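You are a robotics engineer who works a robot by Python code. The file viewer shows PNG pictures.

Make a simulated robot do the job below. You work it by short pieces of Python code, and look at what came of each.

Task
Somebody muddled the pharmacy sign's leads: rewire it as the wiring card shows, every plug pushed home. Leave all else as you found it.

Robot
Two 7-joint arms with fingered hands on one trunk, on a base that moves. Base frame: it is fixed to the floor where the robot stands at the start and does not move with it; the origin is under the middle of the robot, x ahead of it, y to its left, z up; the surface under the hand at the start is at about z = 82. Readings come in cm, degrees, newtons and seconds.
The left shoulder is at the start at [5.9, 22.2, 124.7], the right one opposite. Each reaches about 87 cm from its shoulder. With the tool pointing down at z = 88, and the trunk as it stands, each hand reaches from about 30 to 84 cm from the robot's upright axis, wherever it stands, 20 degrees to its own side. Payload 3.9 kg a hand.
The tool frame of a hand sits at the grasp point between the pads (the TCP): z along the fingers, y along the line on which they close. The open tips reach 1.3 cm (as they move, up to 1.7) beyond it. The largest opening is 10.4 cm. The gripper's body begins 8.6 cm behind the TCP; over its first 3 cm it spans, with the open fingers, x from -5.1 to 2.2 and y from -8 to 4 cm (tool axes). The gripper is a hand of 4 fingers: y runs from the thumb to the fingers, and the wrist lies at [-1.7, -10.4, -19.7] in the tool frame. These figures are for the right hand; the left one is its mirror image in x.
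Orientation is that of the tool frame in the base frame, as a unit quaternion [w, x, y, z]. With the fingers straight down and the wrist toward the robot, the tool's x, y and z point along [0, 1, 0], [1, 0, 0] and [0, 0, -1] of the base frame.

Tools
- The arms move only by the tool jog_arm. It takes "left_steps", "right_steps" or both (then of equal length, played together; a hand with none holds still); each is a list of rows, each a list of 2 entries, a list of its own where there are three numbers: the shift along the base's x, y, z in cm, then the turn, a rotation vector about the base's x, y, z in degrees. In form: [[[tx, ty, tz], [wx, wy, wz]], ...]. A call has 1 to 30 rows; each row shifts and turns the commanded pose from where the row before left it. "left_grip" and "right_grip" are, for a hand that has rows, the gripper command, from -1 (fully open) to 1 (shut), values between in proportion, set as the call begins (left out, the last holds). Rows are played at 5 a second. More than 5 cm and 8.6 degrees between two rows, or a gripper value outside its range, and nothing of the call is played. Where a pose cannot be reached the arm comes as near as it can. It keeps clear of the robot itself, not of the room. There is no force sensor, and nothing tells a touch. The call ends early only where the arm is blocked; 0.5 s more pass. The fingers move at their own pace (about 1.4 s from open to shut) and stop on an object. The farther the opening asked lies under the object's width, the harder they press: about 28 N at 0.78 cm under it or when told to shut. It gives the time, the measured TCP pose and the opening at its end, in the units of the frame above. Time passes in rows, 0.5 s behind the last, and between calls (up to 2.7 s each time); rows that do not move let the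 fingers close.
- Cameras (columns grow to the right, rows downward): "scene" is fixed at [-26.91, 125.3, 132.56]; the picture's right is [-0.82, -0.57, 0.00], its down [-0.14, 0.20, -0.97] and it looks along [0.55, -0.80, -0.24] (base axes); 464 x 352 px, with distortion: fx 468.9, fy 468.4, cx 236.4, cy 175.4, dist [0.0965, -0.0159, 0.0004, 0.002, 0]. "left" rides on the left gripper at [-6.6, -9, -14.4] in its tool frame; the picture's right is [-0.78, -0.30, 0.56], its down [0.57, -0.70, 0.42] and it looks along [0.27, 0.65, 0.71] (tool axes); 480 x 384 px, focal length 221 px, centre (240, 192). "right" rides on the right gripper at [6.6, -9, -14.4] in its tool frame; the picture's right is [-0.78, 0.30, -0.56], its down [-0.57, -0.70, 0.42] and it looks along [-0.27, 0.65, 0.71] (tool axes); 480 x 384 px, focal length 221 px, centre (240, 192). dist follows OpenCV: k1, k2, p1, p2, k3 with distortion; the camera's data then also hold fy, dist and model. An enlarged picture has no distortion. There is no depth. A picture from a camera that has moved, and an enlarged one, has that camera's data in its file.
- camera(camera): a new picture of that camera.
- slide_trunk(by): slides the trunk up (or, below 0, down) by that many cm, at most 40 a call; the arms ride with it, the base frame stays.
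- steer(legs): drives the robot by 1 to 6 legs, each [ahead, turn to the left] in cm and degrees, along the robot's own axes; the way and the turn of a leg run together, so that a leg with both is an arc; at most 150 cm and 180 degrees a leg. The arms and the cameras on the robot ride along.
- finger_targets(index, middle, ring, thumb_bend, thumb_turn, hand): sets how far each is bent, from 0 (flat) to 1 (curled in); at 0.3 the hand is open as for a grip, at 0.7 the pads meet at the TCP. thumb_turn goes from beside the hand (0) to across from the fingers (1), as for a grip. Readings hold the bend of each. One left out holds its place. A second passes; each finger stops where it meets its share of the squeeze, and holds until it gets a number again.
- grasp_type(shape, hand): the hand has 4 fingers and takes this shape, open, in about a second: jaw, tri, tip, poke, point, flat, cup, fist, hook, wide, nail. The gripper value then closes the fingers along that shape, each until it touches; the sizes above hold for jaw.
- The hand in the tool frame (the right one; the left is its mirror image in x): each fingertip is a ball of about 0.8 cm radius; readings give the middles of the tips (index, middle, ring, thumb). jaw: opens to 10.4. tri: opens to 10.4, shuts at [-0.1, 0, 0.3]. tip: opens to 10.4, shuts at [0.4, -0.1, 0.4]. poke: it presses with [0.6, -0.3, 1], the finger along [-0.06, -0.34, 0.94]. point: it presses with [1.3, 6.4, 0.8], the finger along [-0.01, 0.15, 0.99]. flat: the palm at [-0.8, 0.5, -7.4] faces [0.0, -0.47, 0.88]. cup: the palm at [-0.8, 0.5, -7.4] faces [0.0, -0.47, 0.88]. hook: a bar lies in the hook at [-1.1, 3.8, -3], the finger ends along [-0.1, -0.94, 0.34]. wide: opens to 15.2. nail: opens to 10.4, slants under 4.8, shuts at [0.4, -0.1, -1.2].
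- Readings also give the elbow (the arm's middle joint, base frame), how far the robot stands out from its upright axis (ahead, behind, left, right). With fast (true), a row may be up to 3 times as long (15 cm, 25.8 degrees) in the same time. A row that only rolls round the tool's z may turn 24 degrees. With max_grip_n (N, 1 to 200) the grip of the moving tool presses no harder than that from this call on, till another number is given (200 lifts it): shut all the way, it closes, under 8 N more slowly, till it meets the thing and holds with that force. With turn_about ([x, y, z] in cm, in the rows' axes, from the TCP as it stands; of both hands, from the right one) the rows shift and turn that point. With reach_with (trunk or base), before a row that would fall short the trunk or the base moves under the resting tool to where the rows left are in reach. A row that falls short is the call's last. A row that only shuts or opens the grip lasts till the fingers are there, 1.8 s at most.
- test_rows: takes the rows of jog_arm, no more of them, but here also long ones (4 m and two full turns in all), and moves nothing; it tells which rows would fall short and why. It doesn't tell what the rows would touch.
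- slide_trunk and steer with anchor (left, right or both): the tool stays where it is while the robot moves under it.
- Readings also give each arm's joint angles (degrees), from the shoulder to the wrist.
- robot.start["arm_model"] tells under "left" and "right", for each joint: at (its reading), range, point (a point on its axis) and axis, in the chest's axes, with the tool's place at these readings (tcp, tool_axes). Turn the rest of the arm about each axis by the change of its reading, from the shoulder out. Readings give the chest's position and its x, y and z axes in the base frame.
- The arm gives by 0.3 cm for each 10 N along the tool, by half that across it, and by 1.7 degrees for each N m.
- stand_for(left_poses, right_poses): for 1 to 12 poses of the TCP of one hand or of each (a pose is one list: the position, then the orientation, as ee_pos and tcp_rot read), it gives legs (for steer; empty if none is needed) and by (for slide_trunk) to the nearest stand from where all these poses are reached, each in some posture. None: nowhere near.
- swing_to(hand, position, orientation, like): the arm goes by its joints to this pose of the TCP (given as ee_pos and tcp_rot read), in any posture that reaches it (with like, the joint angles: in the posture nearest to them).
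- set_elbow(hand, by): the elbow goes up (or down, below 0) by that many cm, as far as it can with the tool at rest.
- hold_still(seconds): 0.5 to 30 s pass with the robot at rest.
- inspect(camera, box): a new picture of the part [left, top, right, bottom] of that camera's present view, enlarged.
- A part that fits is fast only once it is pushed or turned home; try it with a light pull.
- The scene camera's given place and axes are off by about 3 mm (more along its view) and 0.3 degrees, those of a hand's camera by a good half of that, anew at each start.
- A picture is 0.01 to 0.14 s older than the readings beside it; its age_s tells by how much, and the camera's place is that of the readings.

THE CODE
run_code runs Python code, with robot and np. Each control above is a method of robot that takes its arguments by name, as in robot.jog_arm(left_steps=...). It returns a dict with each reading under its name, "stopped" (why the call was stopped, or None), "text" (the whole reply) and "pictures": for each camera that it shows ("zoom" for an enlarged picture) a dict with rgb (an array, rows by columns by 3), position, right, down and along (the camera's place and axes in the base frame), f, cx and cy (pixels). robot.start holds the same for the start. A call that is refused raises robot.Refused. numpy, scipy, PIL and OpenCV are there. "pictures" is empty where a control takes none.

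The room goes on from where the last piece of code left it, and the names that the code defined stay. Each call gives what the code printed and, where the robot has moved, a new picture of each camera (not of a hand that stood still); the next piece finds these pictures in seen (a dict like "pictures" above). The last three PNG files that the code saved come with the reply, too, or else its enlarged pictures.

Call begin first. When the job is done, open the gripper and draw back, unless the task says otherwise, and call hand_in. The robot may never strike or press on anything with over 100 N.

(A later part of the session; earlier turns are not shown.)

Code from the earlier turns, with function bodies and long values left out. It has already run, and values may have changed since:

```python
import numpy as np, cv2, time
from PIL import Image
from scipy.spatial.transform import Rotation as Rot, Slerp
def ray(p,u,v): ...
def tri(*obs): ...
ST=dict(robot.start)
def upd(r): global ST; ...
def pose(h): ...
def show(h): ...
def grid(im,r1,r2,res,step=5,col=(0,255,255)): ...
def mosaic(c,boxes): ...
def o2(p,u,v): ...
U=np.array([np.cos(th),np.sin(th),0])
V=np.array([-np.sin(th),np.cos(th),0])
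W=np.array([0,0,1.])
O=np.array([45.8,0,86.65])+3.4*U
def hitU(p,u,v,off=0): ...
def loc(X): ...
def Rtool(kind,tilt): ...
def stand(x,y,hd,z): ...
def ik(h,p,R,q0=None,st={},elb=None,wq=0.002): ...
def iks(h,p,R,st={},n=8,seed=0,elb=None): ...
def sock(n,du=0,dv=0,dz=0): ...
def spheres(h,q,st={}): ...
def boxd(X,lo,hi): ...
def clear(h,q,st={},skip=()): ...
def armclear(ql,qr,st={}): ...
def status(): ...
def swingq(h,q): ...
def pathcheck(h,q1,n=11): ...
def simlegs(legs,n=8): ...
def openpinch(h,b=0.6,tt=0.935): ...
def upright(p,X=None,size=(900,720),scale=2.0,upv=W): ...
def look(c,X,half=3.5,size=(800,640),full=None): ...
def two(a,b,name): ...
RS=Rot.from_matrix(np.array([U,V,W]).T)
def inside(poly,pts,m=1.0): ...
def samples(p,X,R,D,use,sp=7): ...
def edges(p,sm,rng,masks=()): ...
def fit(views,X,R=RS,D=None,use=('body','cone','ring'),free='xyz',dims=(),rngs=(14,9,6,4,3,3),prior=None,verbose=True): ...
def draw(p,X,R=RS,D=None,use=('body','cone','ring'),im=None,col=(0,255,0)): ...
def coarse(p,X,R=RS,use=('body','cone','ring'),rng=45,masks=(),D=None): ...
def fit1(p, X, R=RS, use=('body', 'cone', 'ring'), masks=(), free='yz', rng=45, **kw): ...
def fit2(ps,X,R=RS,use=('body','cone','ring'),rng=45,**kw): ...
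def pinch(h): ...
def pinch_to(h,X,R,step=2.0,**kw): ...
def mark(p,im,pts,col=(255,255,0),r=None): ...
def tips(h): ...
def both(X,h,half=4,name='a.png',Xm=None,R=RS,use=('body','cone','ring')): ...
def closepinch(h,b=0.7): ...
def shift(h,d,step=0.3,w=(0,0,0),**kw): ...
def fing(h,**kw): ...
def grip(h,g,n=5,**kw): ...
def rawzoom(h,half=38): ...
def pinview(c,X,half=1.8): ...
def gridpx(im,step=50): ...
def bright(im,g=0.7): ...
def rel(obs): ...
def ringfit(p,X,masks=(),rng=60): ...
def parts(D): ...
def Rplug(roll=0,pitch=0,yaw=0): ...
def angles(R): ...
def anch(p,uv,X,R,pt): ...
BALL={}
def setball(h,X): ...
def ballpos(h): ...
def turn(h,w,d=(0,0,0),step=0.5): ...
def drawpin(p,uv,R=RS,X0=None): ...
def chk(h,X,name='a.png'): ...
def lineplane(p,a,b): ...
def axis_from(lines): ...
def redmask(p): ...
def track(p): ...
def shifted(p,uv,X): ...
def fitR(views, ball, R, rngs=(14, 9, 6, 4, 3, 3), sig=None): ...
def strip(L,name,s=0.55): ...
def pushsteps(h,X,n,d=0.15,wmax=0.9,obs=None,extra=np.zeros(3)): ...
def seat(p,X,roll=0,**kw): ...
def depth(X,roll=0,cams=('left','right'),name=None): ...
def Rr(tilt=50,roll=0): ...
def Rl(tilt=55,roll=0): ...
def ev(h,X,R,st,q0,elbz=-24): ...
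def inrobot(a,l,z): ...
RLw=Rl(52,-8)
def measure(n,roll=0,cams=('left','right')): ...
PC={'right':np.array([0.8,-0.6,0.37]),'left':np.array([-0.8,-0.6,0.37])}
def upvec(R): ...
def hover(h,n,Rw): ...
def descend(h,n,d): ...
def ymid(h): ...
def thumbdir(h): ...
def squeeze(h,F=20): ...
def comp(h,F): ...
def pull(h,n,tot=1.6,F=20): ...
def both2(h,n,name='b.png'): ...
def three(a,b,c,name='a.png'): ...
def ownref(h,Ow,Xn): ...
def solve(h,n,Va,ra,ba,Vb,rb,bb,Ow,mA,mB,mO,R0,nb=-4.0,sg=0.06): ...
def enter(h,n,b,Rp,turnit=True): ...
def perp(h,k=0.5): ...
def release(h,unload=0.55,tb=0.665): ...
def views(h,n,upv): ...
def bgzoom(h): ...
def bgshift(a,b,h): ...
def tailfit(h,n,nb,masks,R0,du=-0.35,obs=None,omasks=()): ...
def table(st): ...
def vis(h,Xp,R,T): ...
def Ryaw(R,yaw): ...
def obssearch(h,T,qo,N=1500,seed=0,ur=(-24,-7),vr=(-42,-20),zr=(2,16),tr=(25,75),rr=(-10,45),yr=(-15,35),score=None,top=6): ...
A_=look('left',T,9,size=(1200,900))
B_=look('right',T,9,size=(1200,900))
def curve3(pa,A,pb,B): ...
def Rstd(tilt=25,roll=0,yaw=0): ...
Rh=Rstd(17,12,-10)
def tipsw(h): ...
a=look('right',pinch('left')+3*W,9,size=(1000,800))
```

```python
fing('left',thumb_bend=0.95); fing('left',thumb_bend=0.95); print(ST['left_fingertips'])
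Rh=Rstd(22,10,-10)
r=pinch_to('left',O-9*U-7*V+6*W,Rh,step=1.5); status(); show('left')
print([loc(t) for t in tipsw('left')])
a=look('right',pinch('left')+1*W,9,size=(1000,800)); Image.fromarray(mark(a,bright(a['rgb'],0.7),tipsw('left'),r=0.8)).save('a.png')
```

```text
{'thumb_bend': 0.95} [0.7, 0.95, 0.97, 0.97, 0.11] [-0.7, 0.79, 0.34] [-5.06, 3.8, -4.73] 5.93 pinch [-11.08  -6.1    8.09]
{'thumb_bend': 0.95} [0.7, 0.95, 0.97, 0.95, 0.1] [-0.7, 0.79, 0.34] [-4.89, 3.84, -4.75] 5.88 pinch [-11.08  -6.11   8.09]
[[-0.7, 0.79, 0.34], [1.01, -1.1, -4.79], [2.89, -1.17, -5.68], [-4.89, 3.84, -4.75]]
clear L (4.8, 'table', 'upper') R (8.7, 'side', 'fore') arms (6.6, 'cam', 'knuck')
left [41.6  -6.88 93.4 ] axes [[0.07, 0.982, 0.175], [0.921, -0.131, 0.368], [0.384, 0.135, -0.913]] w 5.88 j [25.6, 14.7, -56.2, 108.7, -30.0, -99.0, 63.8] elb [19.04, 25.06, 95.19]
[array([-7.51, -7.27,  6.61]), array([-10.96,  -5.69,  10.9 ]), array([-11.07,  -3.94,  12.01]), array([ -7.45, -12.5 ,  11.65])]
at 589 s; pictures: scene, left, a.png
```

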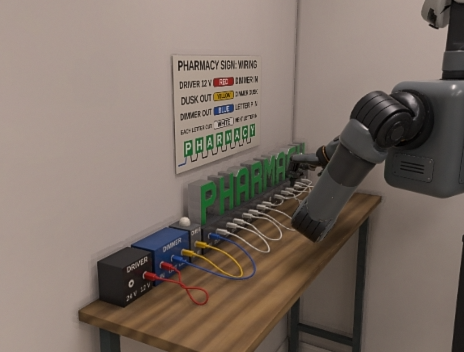

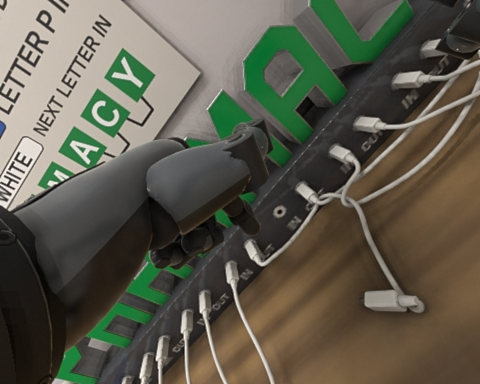

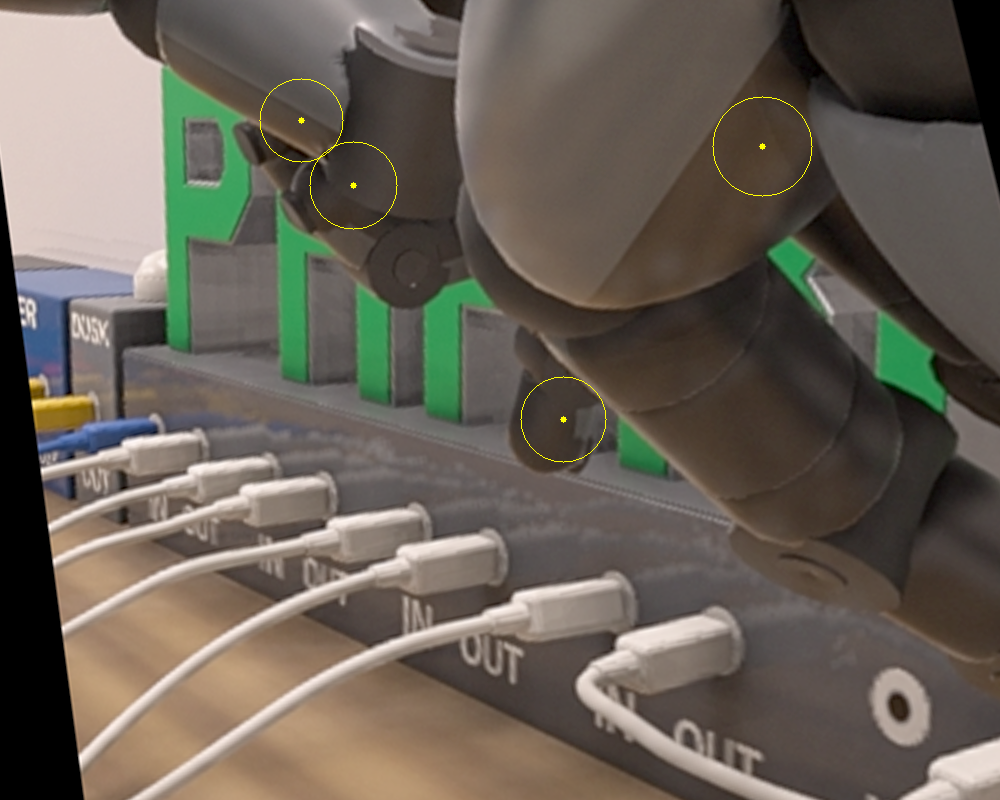

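```python
shift('right',-2.5*V+0.5*W,1.5)
def tip_to(h,P,step=1.0): 
    r=shift(h,O+RS.apply(P)-tipsw(h)[0],step); print('index tip',loc(tipsw(h)[0])); return r
tip_to('left',(-2.6,-8,2.2),1.0); status()
tip_to('left',(-1.8,-8,0.3),0.5); status()
T=O-4*U-9*V-0*W
def pair(T,half=6,name='a.png',size=(900,720)):
    a=look('left',T,half,size=size); b=look('right',T,half,size=size); two(gridpx(bright(a['rgb'],0.8)),gridpx(bright(b['rgb'],0.8)),name); return a,b
A_,B_=pair(T)
```

```text
right pinch [-11.19 -28.49   7.39] tips [0.96, 2.0, 0.48] [0.91, -1.56, 0.34] 1.97
left pinch [-3.93 -7.66  1.52] tips [-0.7, 0.79, 0.34] [-4.89, 3.84, -4.75] 5.88
index tip [-2.66 -7.87  2.07]
clear L (1.1, 'rail', 'curl') R (6.4, 'side', 'fore') arms (6.4, 'cam', 'knuck')
left pinch [-3.24 -7.73 -0.27] tips [-0.7, 0.79, 0.34] [-4.89, 3.84, -4.75] 5.88
index tip [-1.98 -7.94  0.28]
clear L (-0.6, 'rail', 'curl') R (6.4, 'side', 'fore') arms (6.7, 'cam', 'knuck')
at 593 s; pictures: scene, right, left, a.png
```

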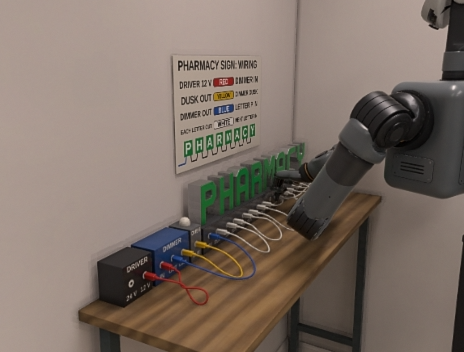

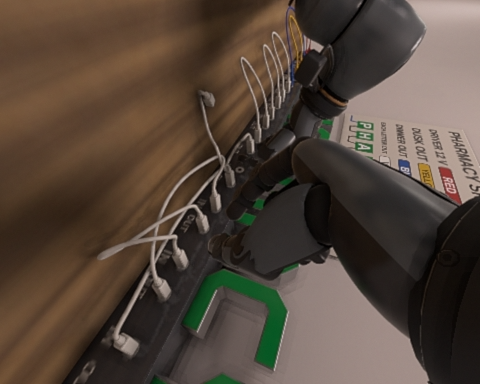

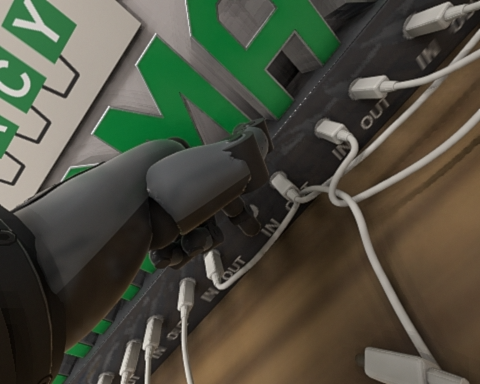

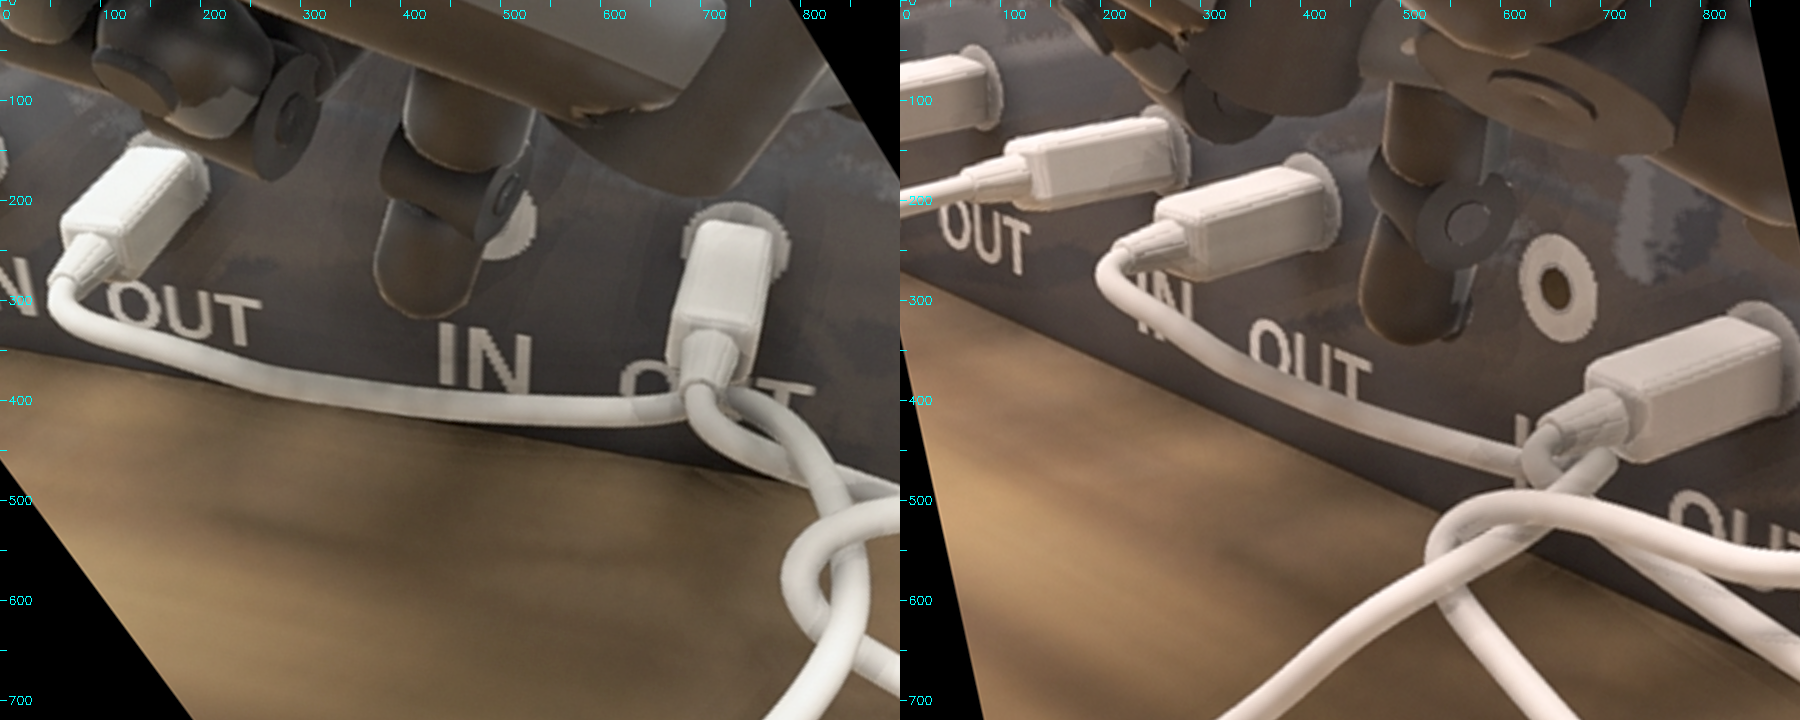

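```python
curve3(A_,[(200,360),(300,385),(400,400),(500,410)],B_,[(215,290),(250,317),(300,350),(400,395),(500,432),(600,458)])
Y,res=tri((A_,425,270),(B_,513,292)); print('tip',loc(Y),res)
```

```text
(200, 360) [-3.24 -4.83 -1.25] [0. 0.]
(300, 385) [-4.24 -6.9  -0.65] [0. 0.]
(400, 400) [-4.   -8.28 -0.79] [0. 0.]
(500, 410) [-3.71 -9.63 -0.89] [0. 0.]
tip [-2.15 -8.09  0.29] [0.05 0.05]
at 593 s; pictures: none, as the robot has not moved
```

```python
shift('left',-2.0*W-0.15*U,0.4)
shift('left',-3.0*U+0.3*V,0.4); status()
A_,B_=pair(O-6*U-10*V-1*W,8)
```

```text
left pinch [-3.11 -7.68 -1.98] tips [-0.7, 0.79, 0.34] [-4.89, 3.84, -4.75] 5.88
left pinch [-6.12 -7.4  -2.21] tips [-0.83, 1.03, 0.47] [-4.89, 3.84, -4.75] 5.82
clear L (1.8, 'table', 'tips') R (6.4, 'side', 'fore') arms (8.4, 'cam', 'knuck')
at 596 s; pictures: scene, left, a.png
```

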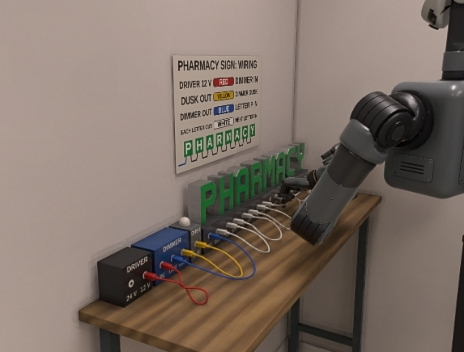

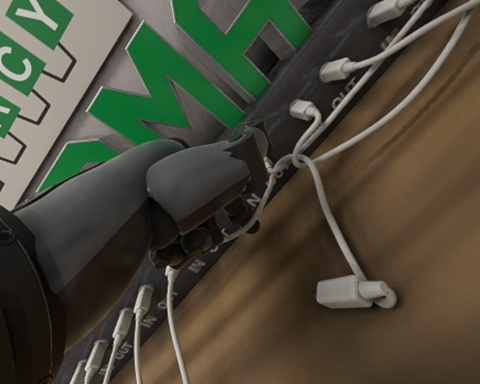

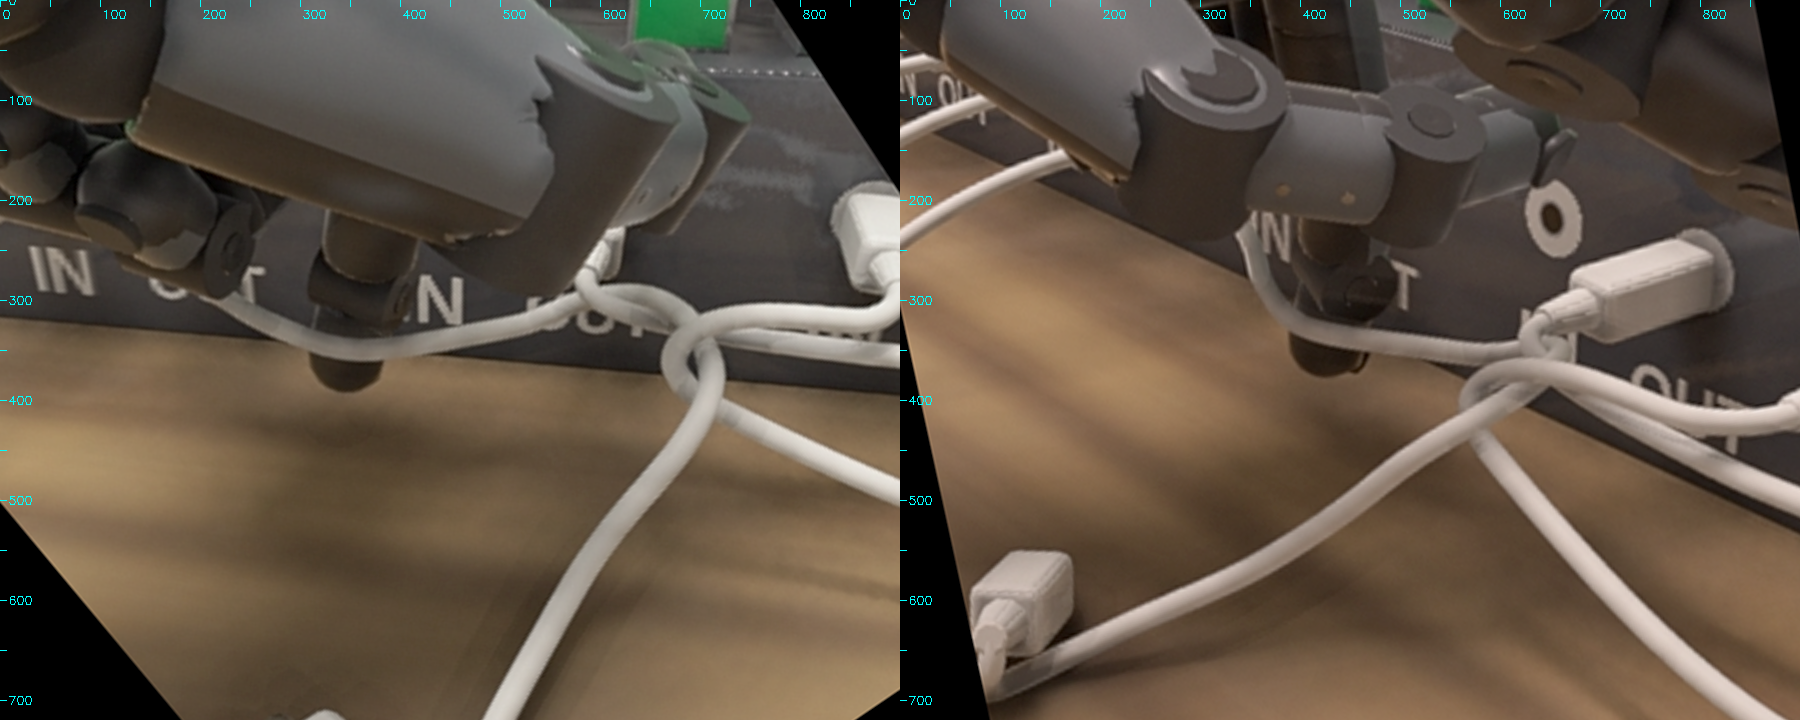

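```python
BALL_save=dict(BALL)
setball('left',tipsw('left')[0])
turn('left',10*V,-0.8*U-0.3*W+0.2*V,0.3)
L=[]
for i in range(3):
    shift('left',-1.0*U+0.3*V,0.33); L.append(look('right',O-7*U-11*V-1*W,7,size=(900,720)))
status(); strip(L,'b.png',0.6)
A_,B_=pair(O-7*U-11*V-1*W,7)
```

```text
ball in tool [-0.83  1.03  0.47]
left ball [-5.44 -7.61 -1.97] [-0.83, 1.03, 0.47] [-4.89, 3.84, -4.75] 5.77
left pinch [-7.93 -6.68 -2.16] tips [-0.79, 1.17, 0.5] [-4.89, 3.84, -4.75] 5.75
left pinch [-8.8  -6.54 -2.29] tips [-0.82, 1.4, 0.66] [-4.89, 3.84, -4.75] 5.7
left pinch [-9.81 -6.12 -2.11] tips [-0.83, 1.64, 0.57] [-4.89, 3.84, -4.75] 5.64
clear L (1.7, 'table', 'tips') R (6.4, 'side', 'fore') arms (9.2, 'cam', 'knuck')
at 603 s; pictures: scene, left, b.png, a.png
```

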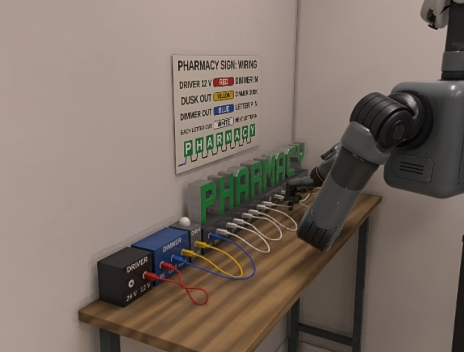

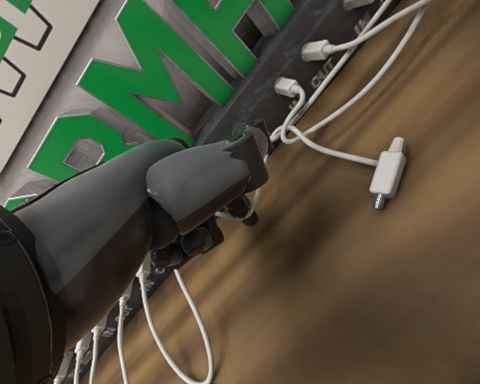

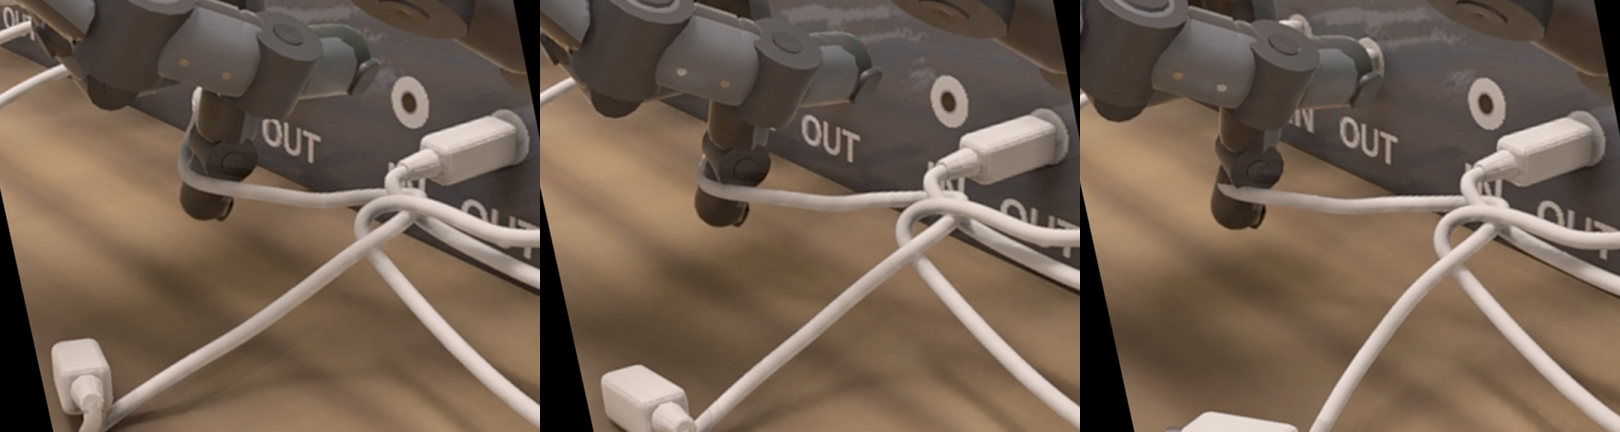

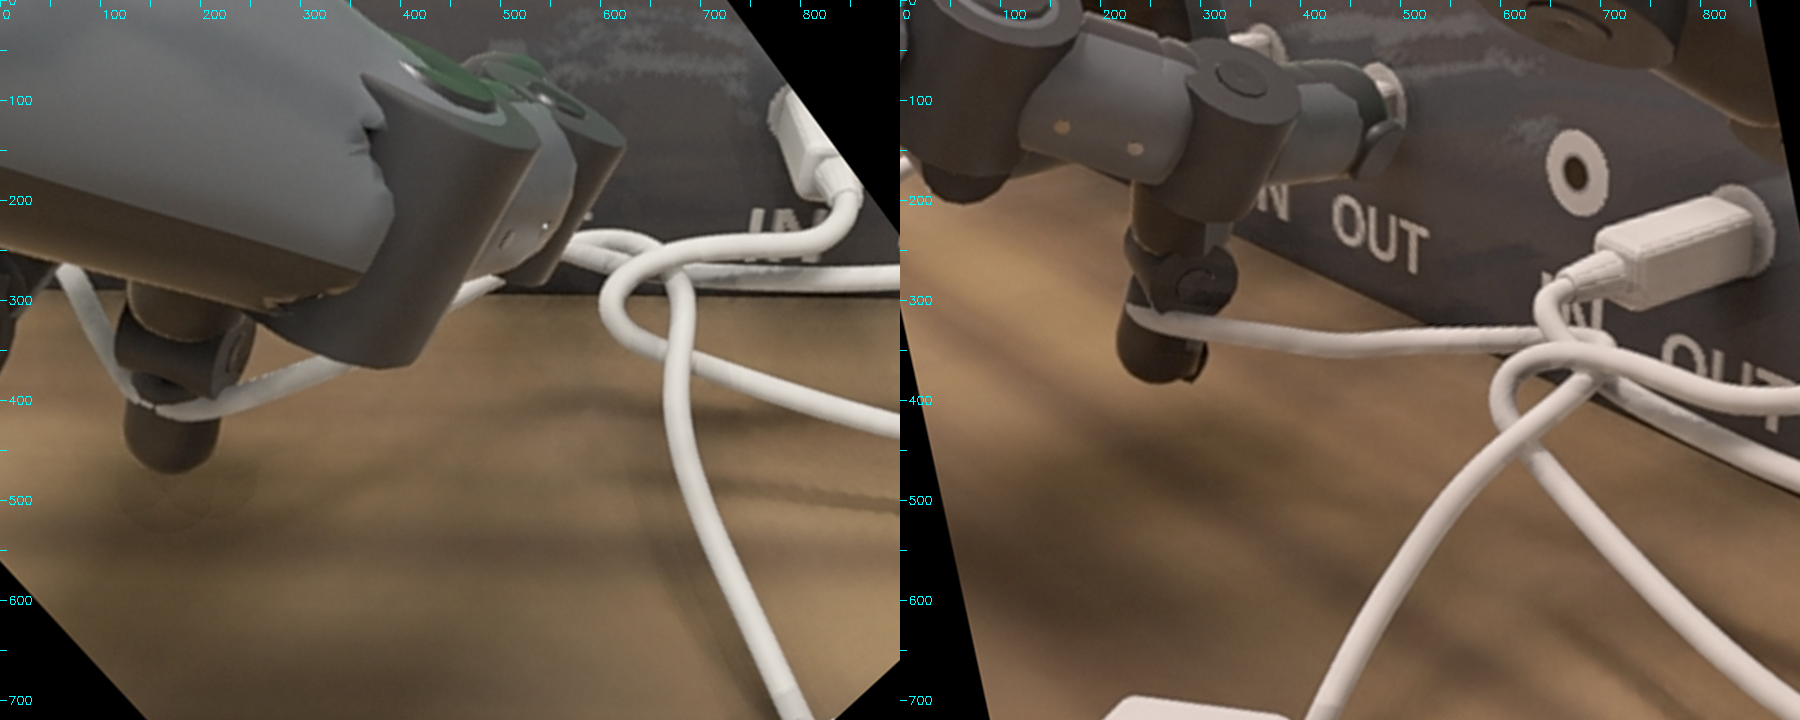

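```python
L=[]
for d_ in [(0.6,1.2),(-0.5,1.3),(-0.25,1.4)]:
    shift('left',d_[0]*U+d_[1]*V,0.35); print(loc(tipsw('left')[0])); L.append(look('right',O-7*U-10*V-1*W,8,size=(900,720)))
status(); strip(L,'b.png',0.6)
A_,B_=pair(O-7*U-10*V-1*W,8)
```

```text
left pinch [-9.57 -5.29 -2.14] tips [-0.86, 1.2, 0.46] [-4.89, 3.84, -4.75] 5.74
[-7.84 -5.74 -1.86]
left pinch [-9.84 -3.98 -2.13] tips [-0.86, 1.2, 0.46] [-4.89, 3.84, -4.75] 5.74
[-8.12 -4.43 -1.85]
left pinch [-10.23  -2.49  -2.14] tips [-0.81, 1.34, 0.59] [-4.89, 3.84, -4.75] 5.72
[-8.34 -2.92 -1.95]
clear L (1.8, 'table', 'tips') R (6.2, 'side', 'fore') arms (12.7, 'cam', 'knuck')
at 608 s; pictures: scene, left, b.png, a.png
```

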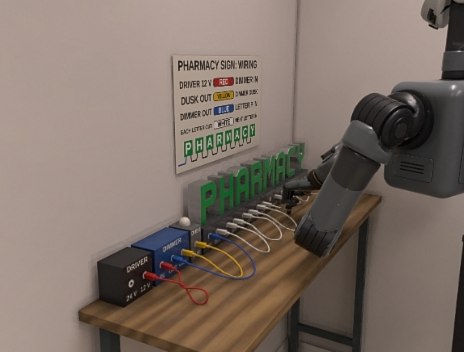

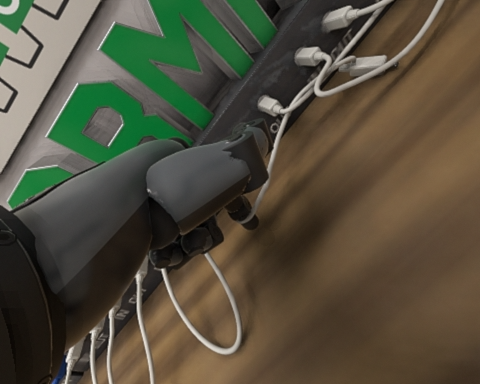

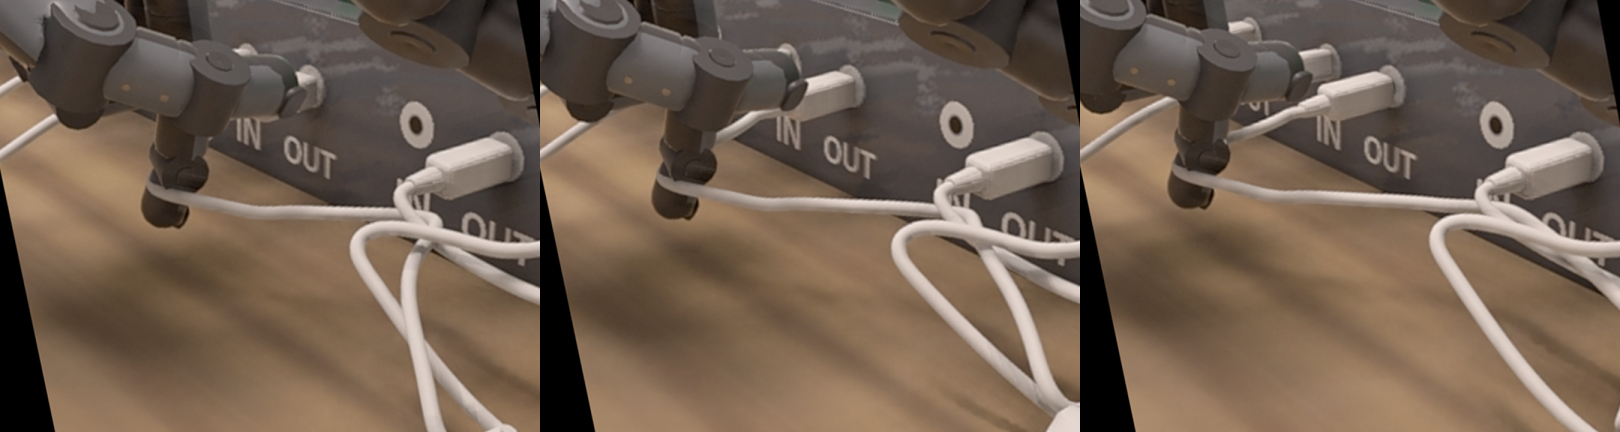

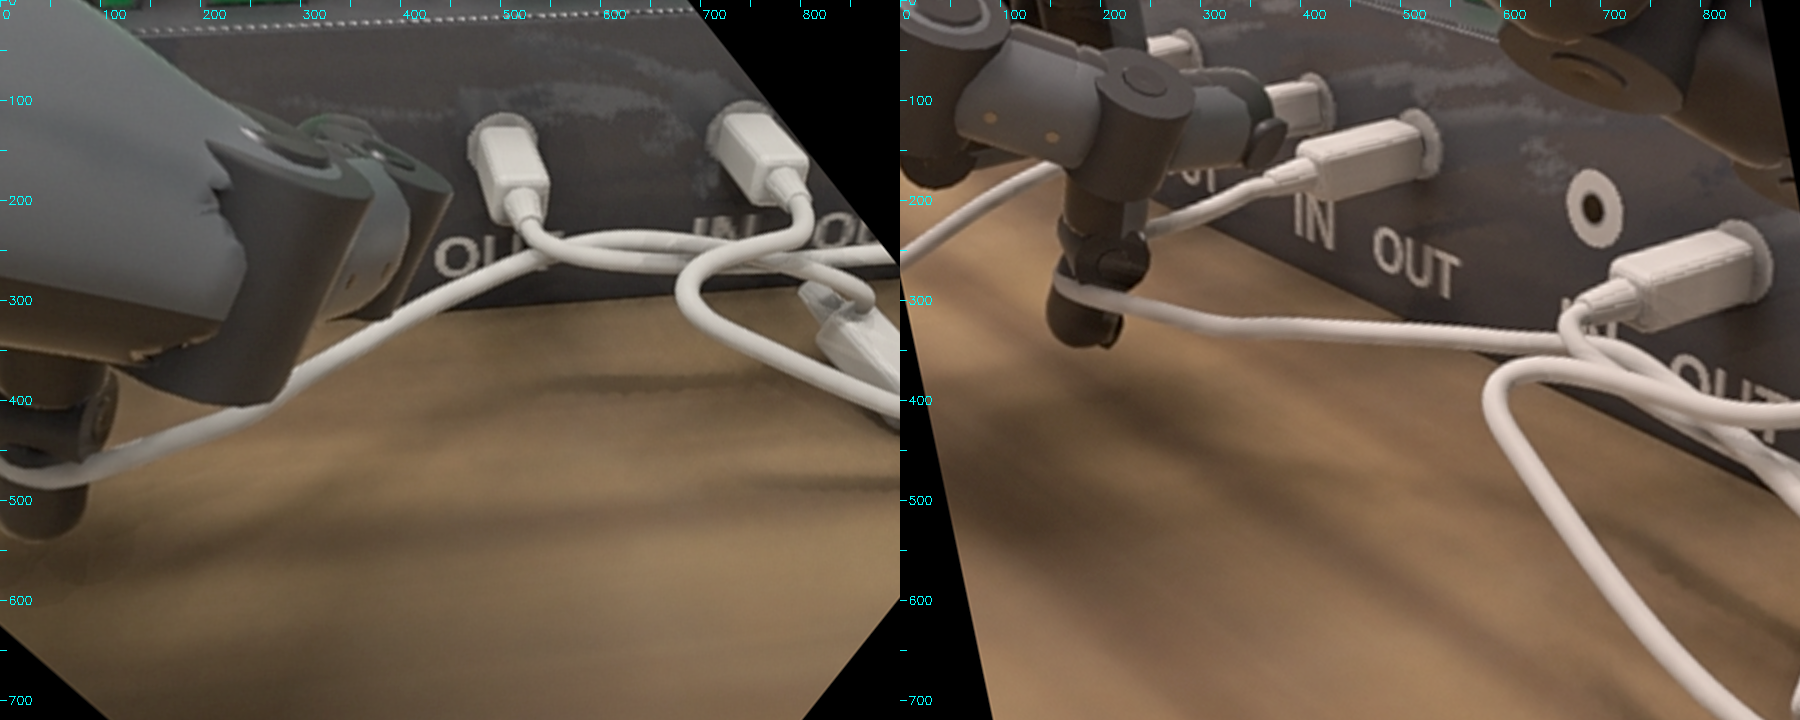

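```python
A_,B_=pair(O-5*U-18*V-2*W,6)
```

```text
at 608 s; pictures: a.png
```

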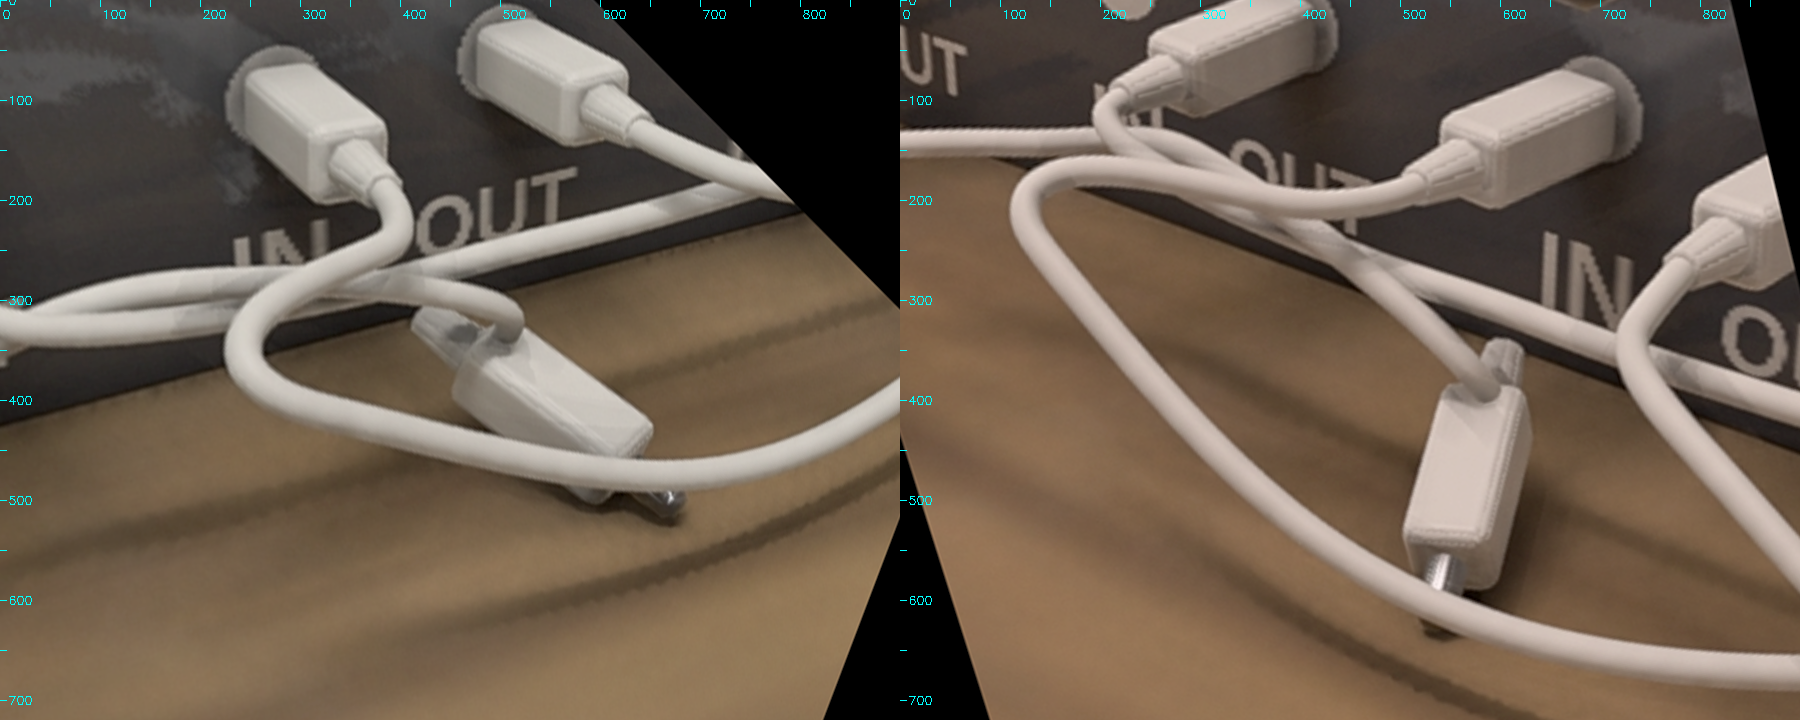

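```python
tip_to('left',(-6.6,-4.2,-2.0),0.4)
tip_to('left',(-3.6,-7.0,-2.0),0.5); status()
tip_to('left',(-3.4,-8.6,-2.0),0.5); status()
A_,B_=pair(O-6*U-9*V-1*W,7)
```

```text
left pinch [-8.64 -3.79 -2.23] tips [-0.79, 0.78, 0.42] [-4.89, 3.84, -4.75] 5.81
index tip [-7.31 -4.08 -1.99]
left pinch [-4.8  -6.7  -2.24] tips [-0.79, 0.78, 0.42] [-4.89, 3.84, -4.75] 5.82
index tip [-3.47 -7.   -2.  ]
clear L (0.5, 'rail', 'curl') R (6.3, 'side', 'fore') arms (7.6, 'cam', 'knuck')
left pinch [-4.55 -8.29 -2.14] tips [-0.79, 0.78, 0.42] [-4.89, 3.84, -4.75] 5.82
index tip [-3.22 -8.59 -1.9 ]
clear L (0.2, 'rail', 'curl') R (6.3, 'side', 'fore') arms (6.0, 'cam', 'knuck')
at 614 s; pictures: scene, left, a.png
```

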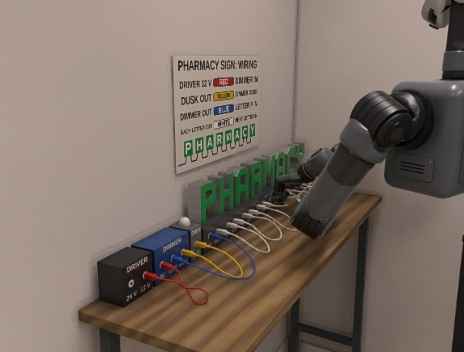

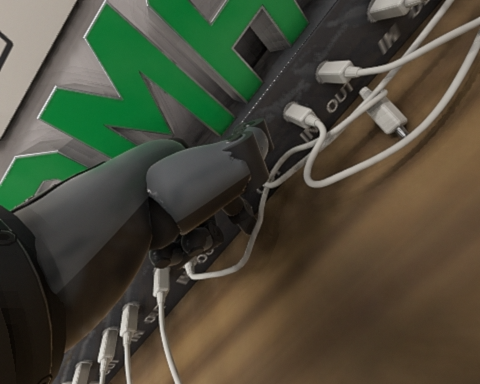

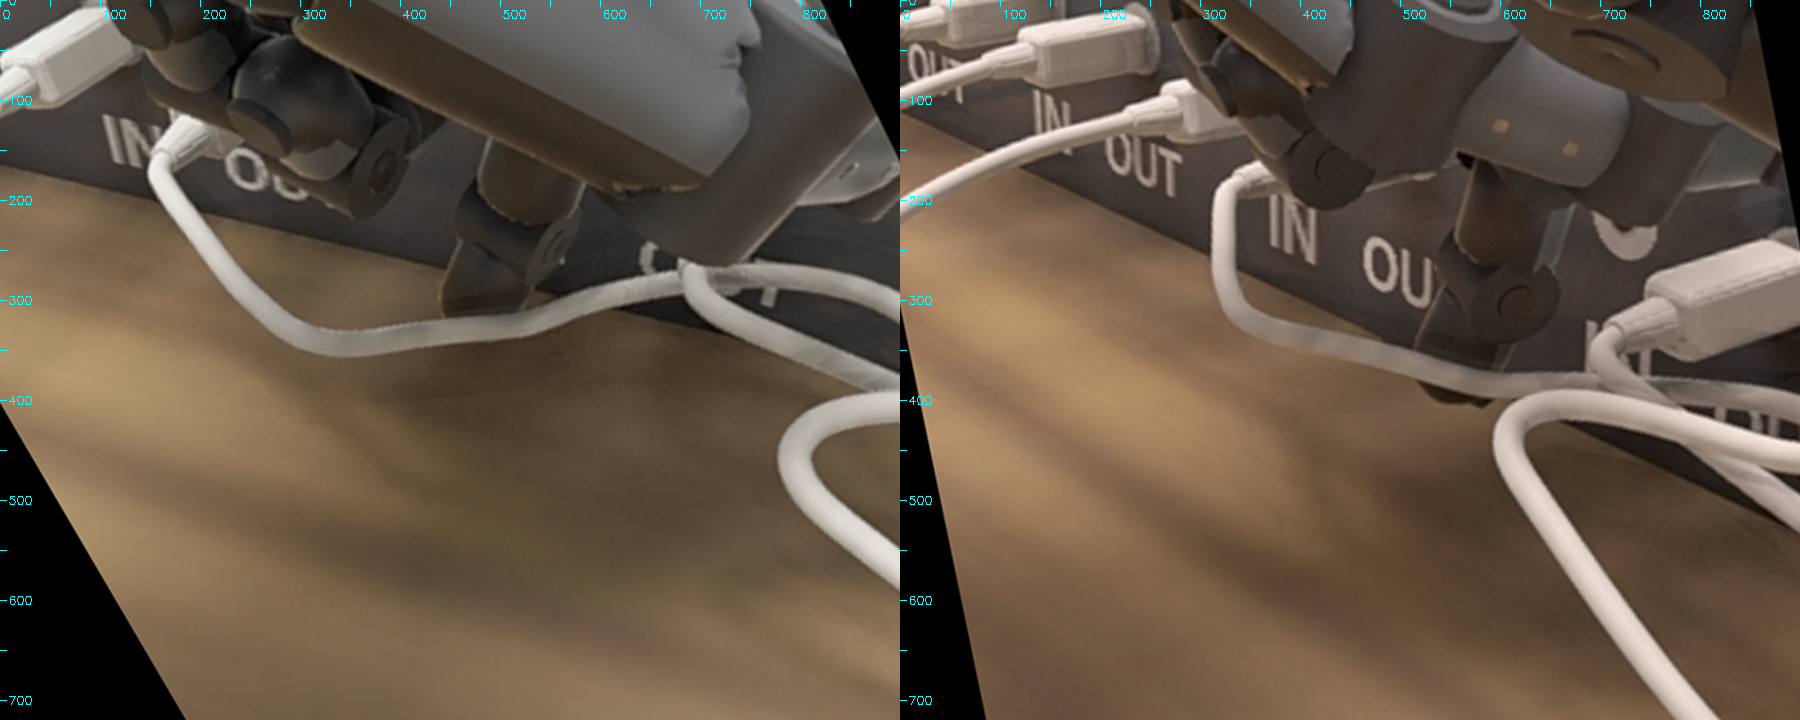

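```python
tip_to('left',(-3.1,-9.6,-2.6),0.3)
Cc=np.array([-3.6,-2.2]); rad=7.6; L=[]
cur=np.array([-3.1,-9.6])
def arcstep(phi,z=0):
    global cur,rad
    tg=Cc+rad*np.array([-np.sin(np.radians(phi)),-np.cos(np.radians(phi))]); d_=tg-cur; cur=tg
    r=shift('left',d_[0]*U+d_[1]*V+z*W,0.4); y=r['left_fingertips'][0][1]; print('  phi',phi,'rad',round(rad,2),'y',y,loc(tipsw('left')[0]))
    if y>1.3: rad-=0.4
    elif y<1.0: rad+=0.35
    L.append(look('right',O-6*U-12*V-1.5*W,9,size=(900,720))); return y
for phi in (10,22,34,46,58):
    arcstep(phi)
status(); strip(L,'b.png',0.55)
A_,B_=pair(O-5*U-14*V-1*W,6)
```

```text
left pinch [-4.72 -9.31 -2.81] tips [-0.79, 0.78, 0.42] [-4.89, 3.84, -4.75] 5.82
index tip [-3.39 -9.61 -2.57]
left pinch [-6.35 -9.19 -2.88] tips [-0.79, 0.78, 0.42] [-4.89, 3.84, -4.75] 5.82
  phi 10 rad 7.6 y 0.78 [-5.02 -9.49 -2.64]
left pinch [-8.07 -9.22 -2.77] tips [-0.79, 0.78, 0.42] [-4.89, 3.84, -4.75] 5.82
  phi 22 rad 7.95 y 0.78 [-6.74 -9.51 -2.53]
left pinch [-9.79 -8.73 -2.84] tips [-0.72, 0.87, 0.42] [-4.89, 3.84, -4.75] 5.81
  phi 34 rad 8.3 y 0.87 [-8.36 -8.98 -2.57]
left pinch [-11.36  -7.76  -2.81] tips [-0.82, 1.0, 0.5] [-4.89, 3.84, -4.75] 5.82
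  phi 46 rad 8.65 y 1.0 [-9.81 -8.12 -2.6 ]
left pinch [-12.64  -6.48  -2.98] tips [-0.81, 1.03, 0.49] [-4.89, 3.84, -4.75] 5.74
  phi 58 rad 8.65 y 1.03 [-11.06  -6.84  -2.76]
clear L (1.0, 'table', 'tips') R (6.3, 'side', 'fore') arms (10.5, 'cam', 'knuck')
at 622 s; pictures: scene, left, b.png, a.png
```

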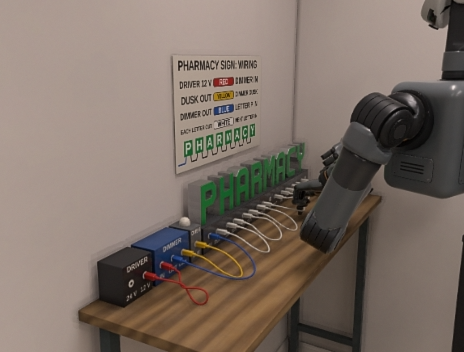

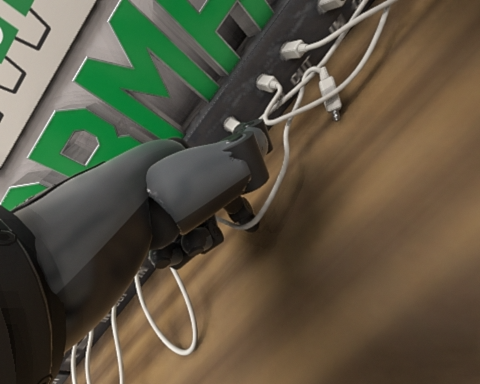

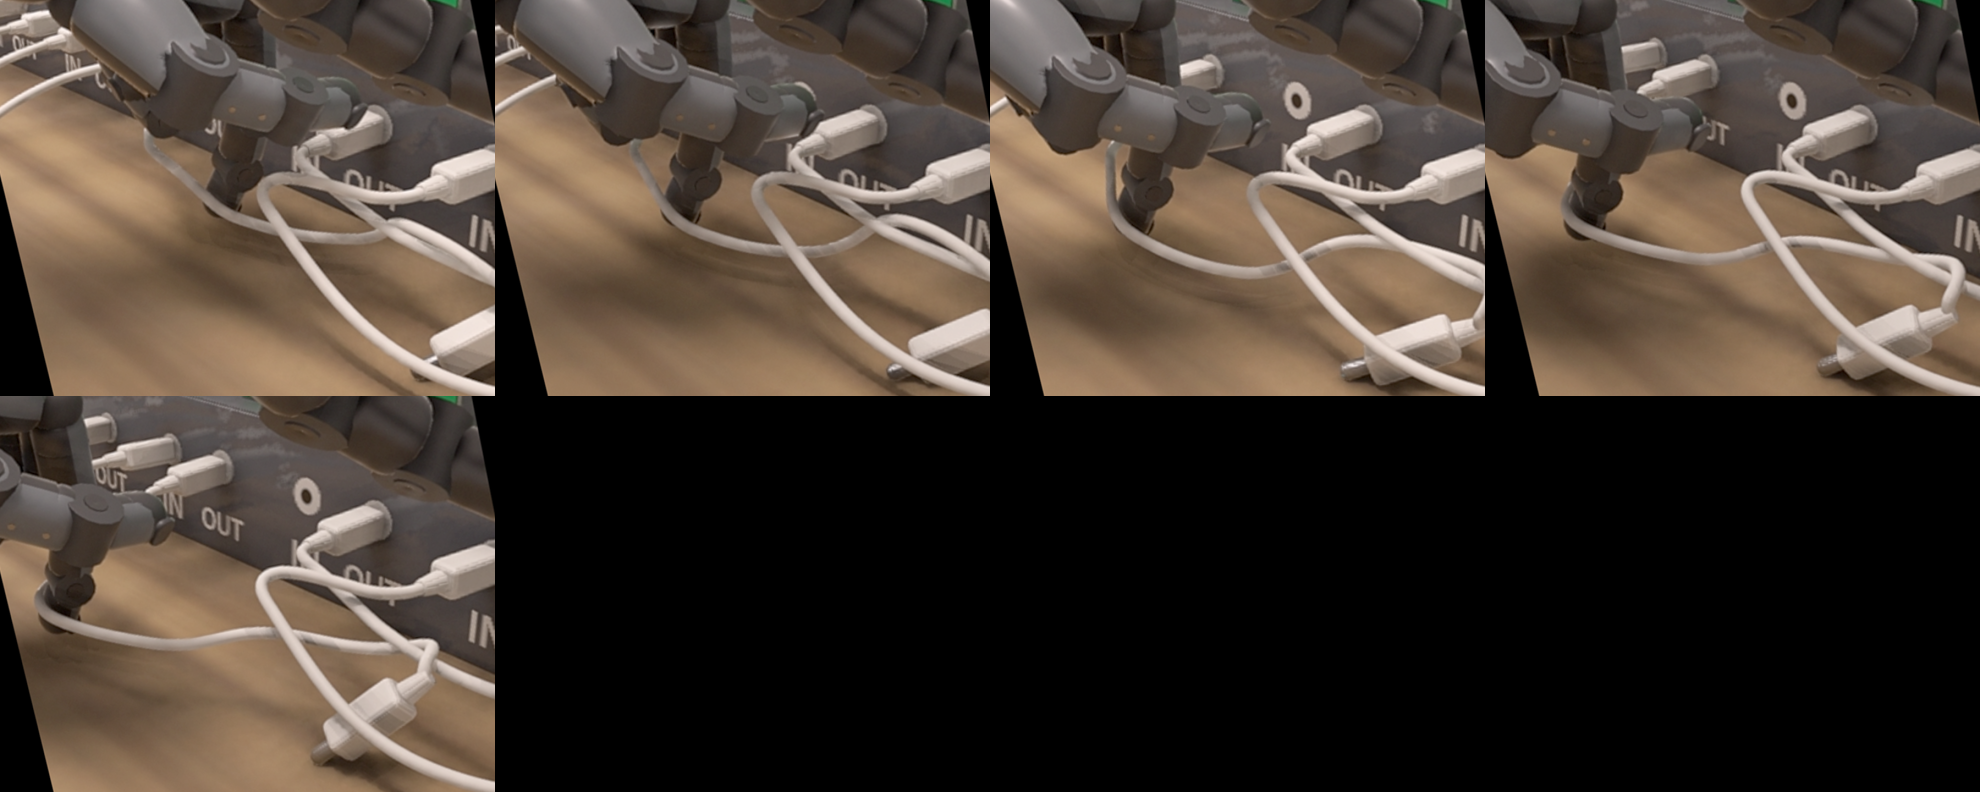

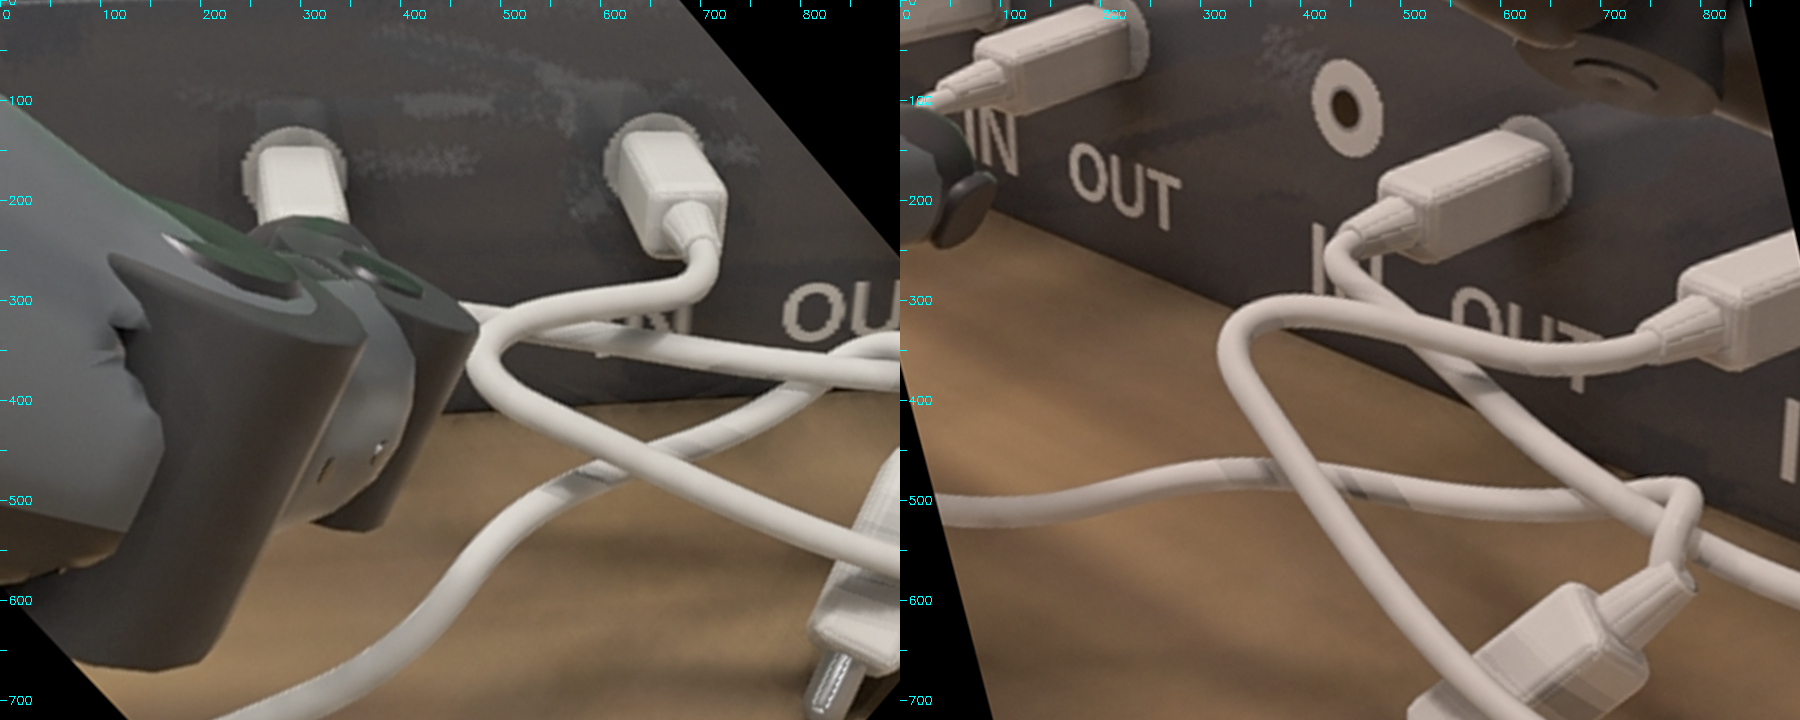

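```python
L=[]
def arcstep(phi,z=0,T=O-6*U-17*V-1.5*W):
    global cur,rad
    tg=Cc+rad*np.array([-np.sin(np.radians(phi)),-np.cos(np.radians(phi))]); d_=tg-cur; cur=tg
    r=shift('left',d_[0]*U+d_[1]*V+z*W,0.3); y=r['left_fingertips'][0][1]; print('  phi',phi,'rad',round(rad,2),'y',y,loc(tipsw('left')[0]))
    if y>1.25: rad-=0.35
    elif y<0.95: rad+=0.3
    L.append(look('right',T,6.5,size=(900,720))); return y
for phi in (66,74,82,90):
    if arcstep(phi)>1.5: break
status(); strip(L,'b.png',0.55)
A_,B_=pair(O-5*U-18*V-1*W,6)
```

```text
left pinch [-12.88  -5.44  -2.98] tips [-0.81, 1.03, 0.49] [-4.89, 3.84, -4.75] 5.75
  phi 66 rad 8.65 y 1.03 [-11.31  -5.8   -2.75]
left pinch [-13.32  -4.24  -2.91] tips [-0.71, 1.21, 0.47] [-4.89, 3.84, -4.75] 5.71
  phi 74 rad 8.65 y 1.21 [-11.56  -4.55  -2.62]
left pinch [-13.48  -3.04  -2.88] tips [-0.79, 1.24, 0.48] [-4.89, 3.84, -4.75] 5.74
  phi 82 rad 8.65 y 1.24 [-11.7   -3.44  -2.6 ]
left pinch [-13.54  -2.03  -2.77] tips [-0.79, 1.24, 0.48] [-4.89, 3.84, -4.75] 5.71
  phi 90 rad 8.65 y 1.24 [-11.76  -2.42  -2.49]
clear L (1.1, 'table', 'tips') R (6.4, 'side', 'fore') arms (14.8, 'cam', 'knuck')
at 628 s; pictures: scene, left, b.png, a.png
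```

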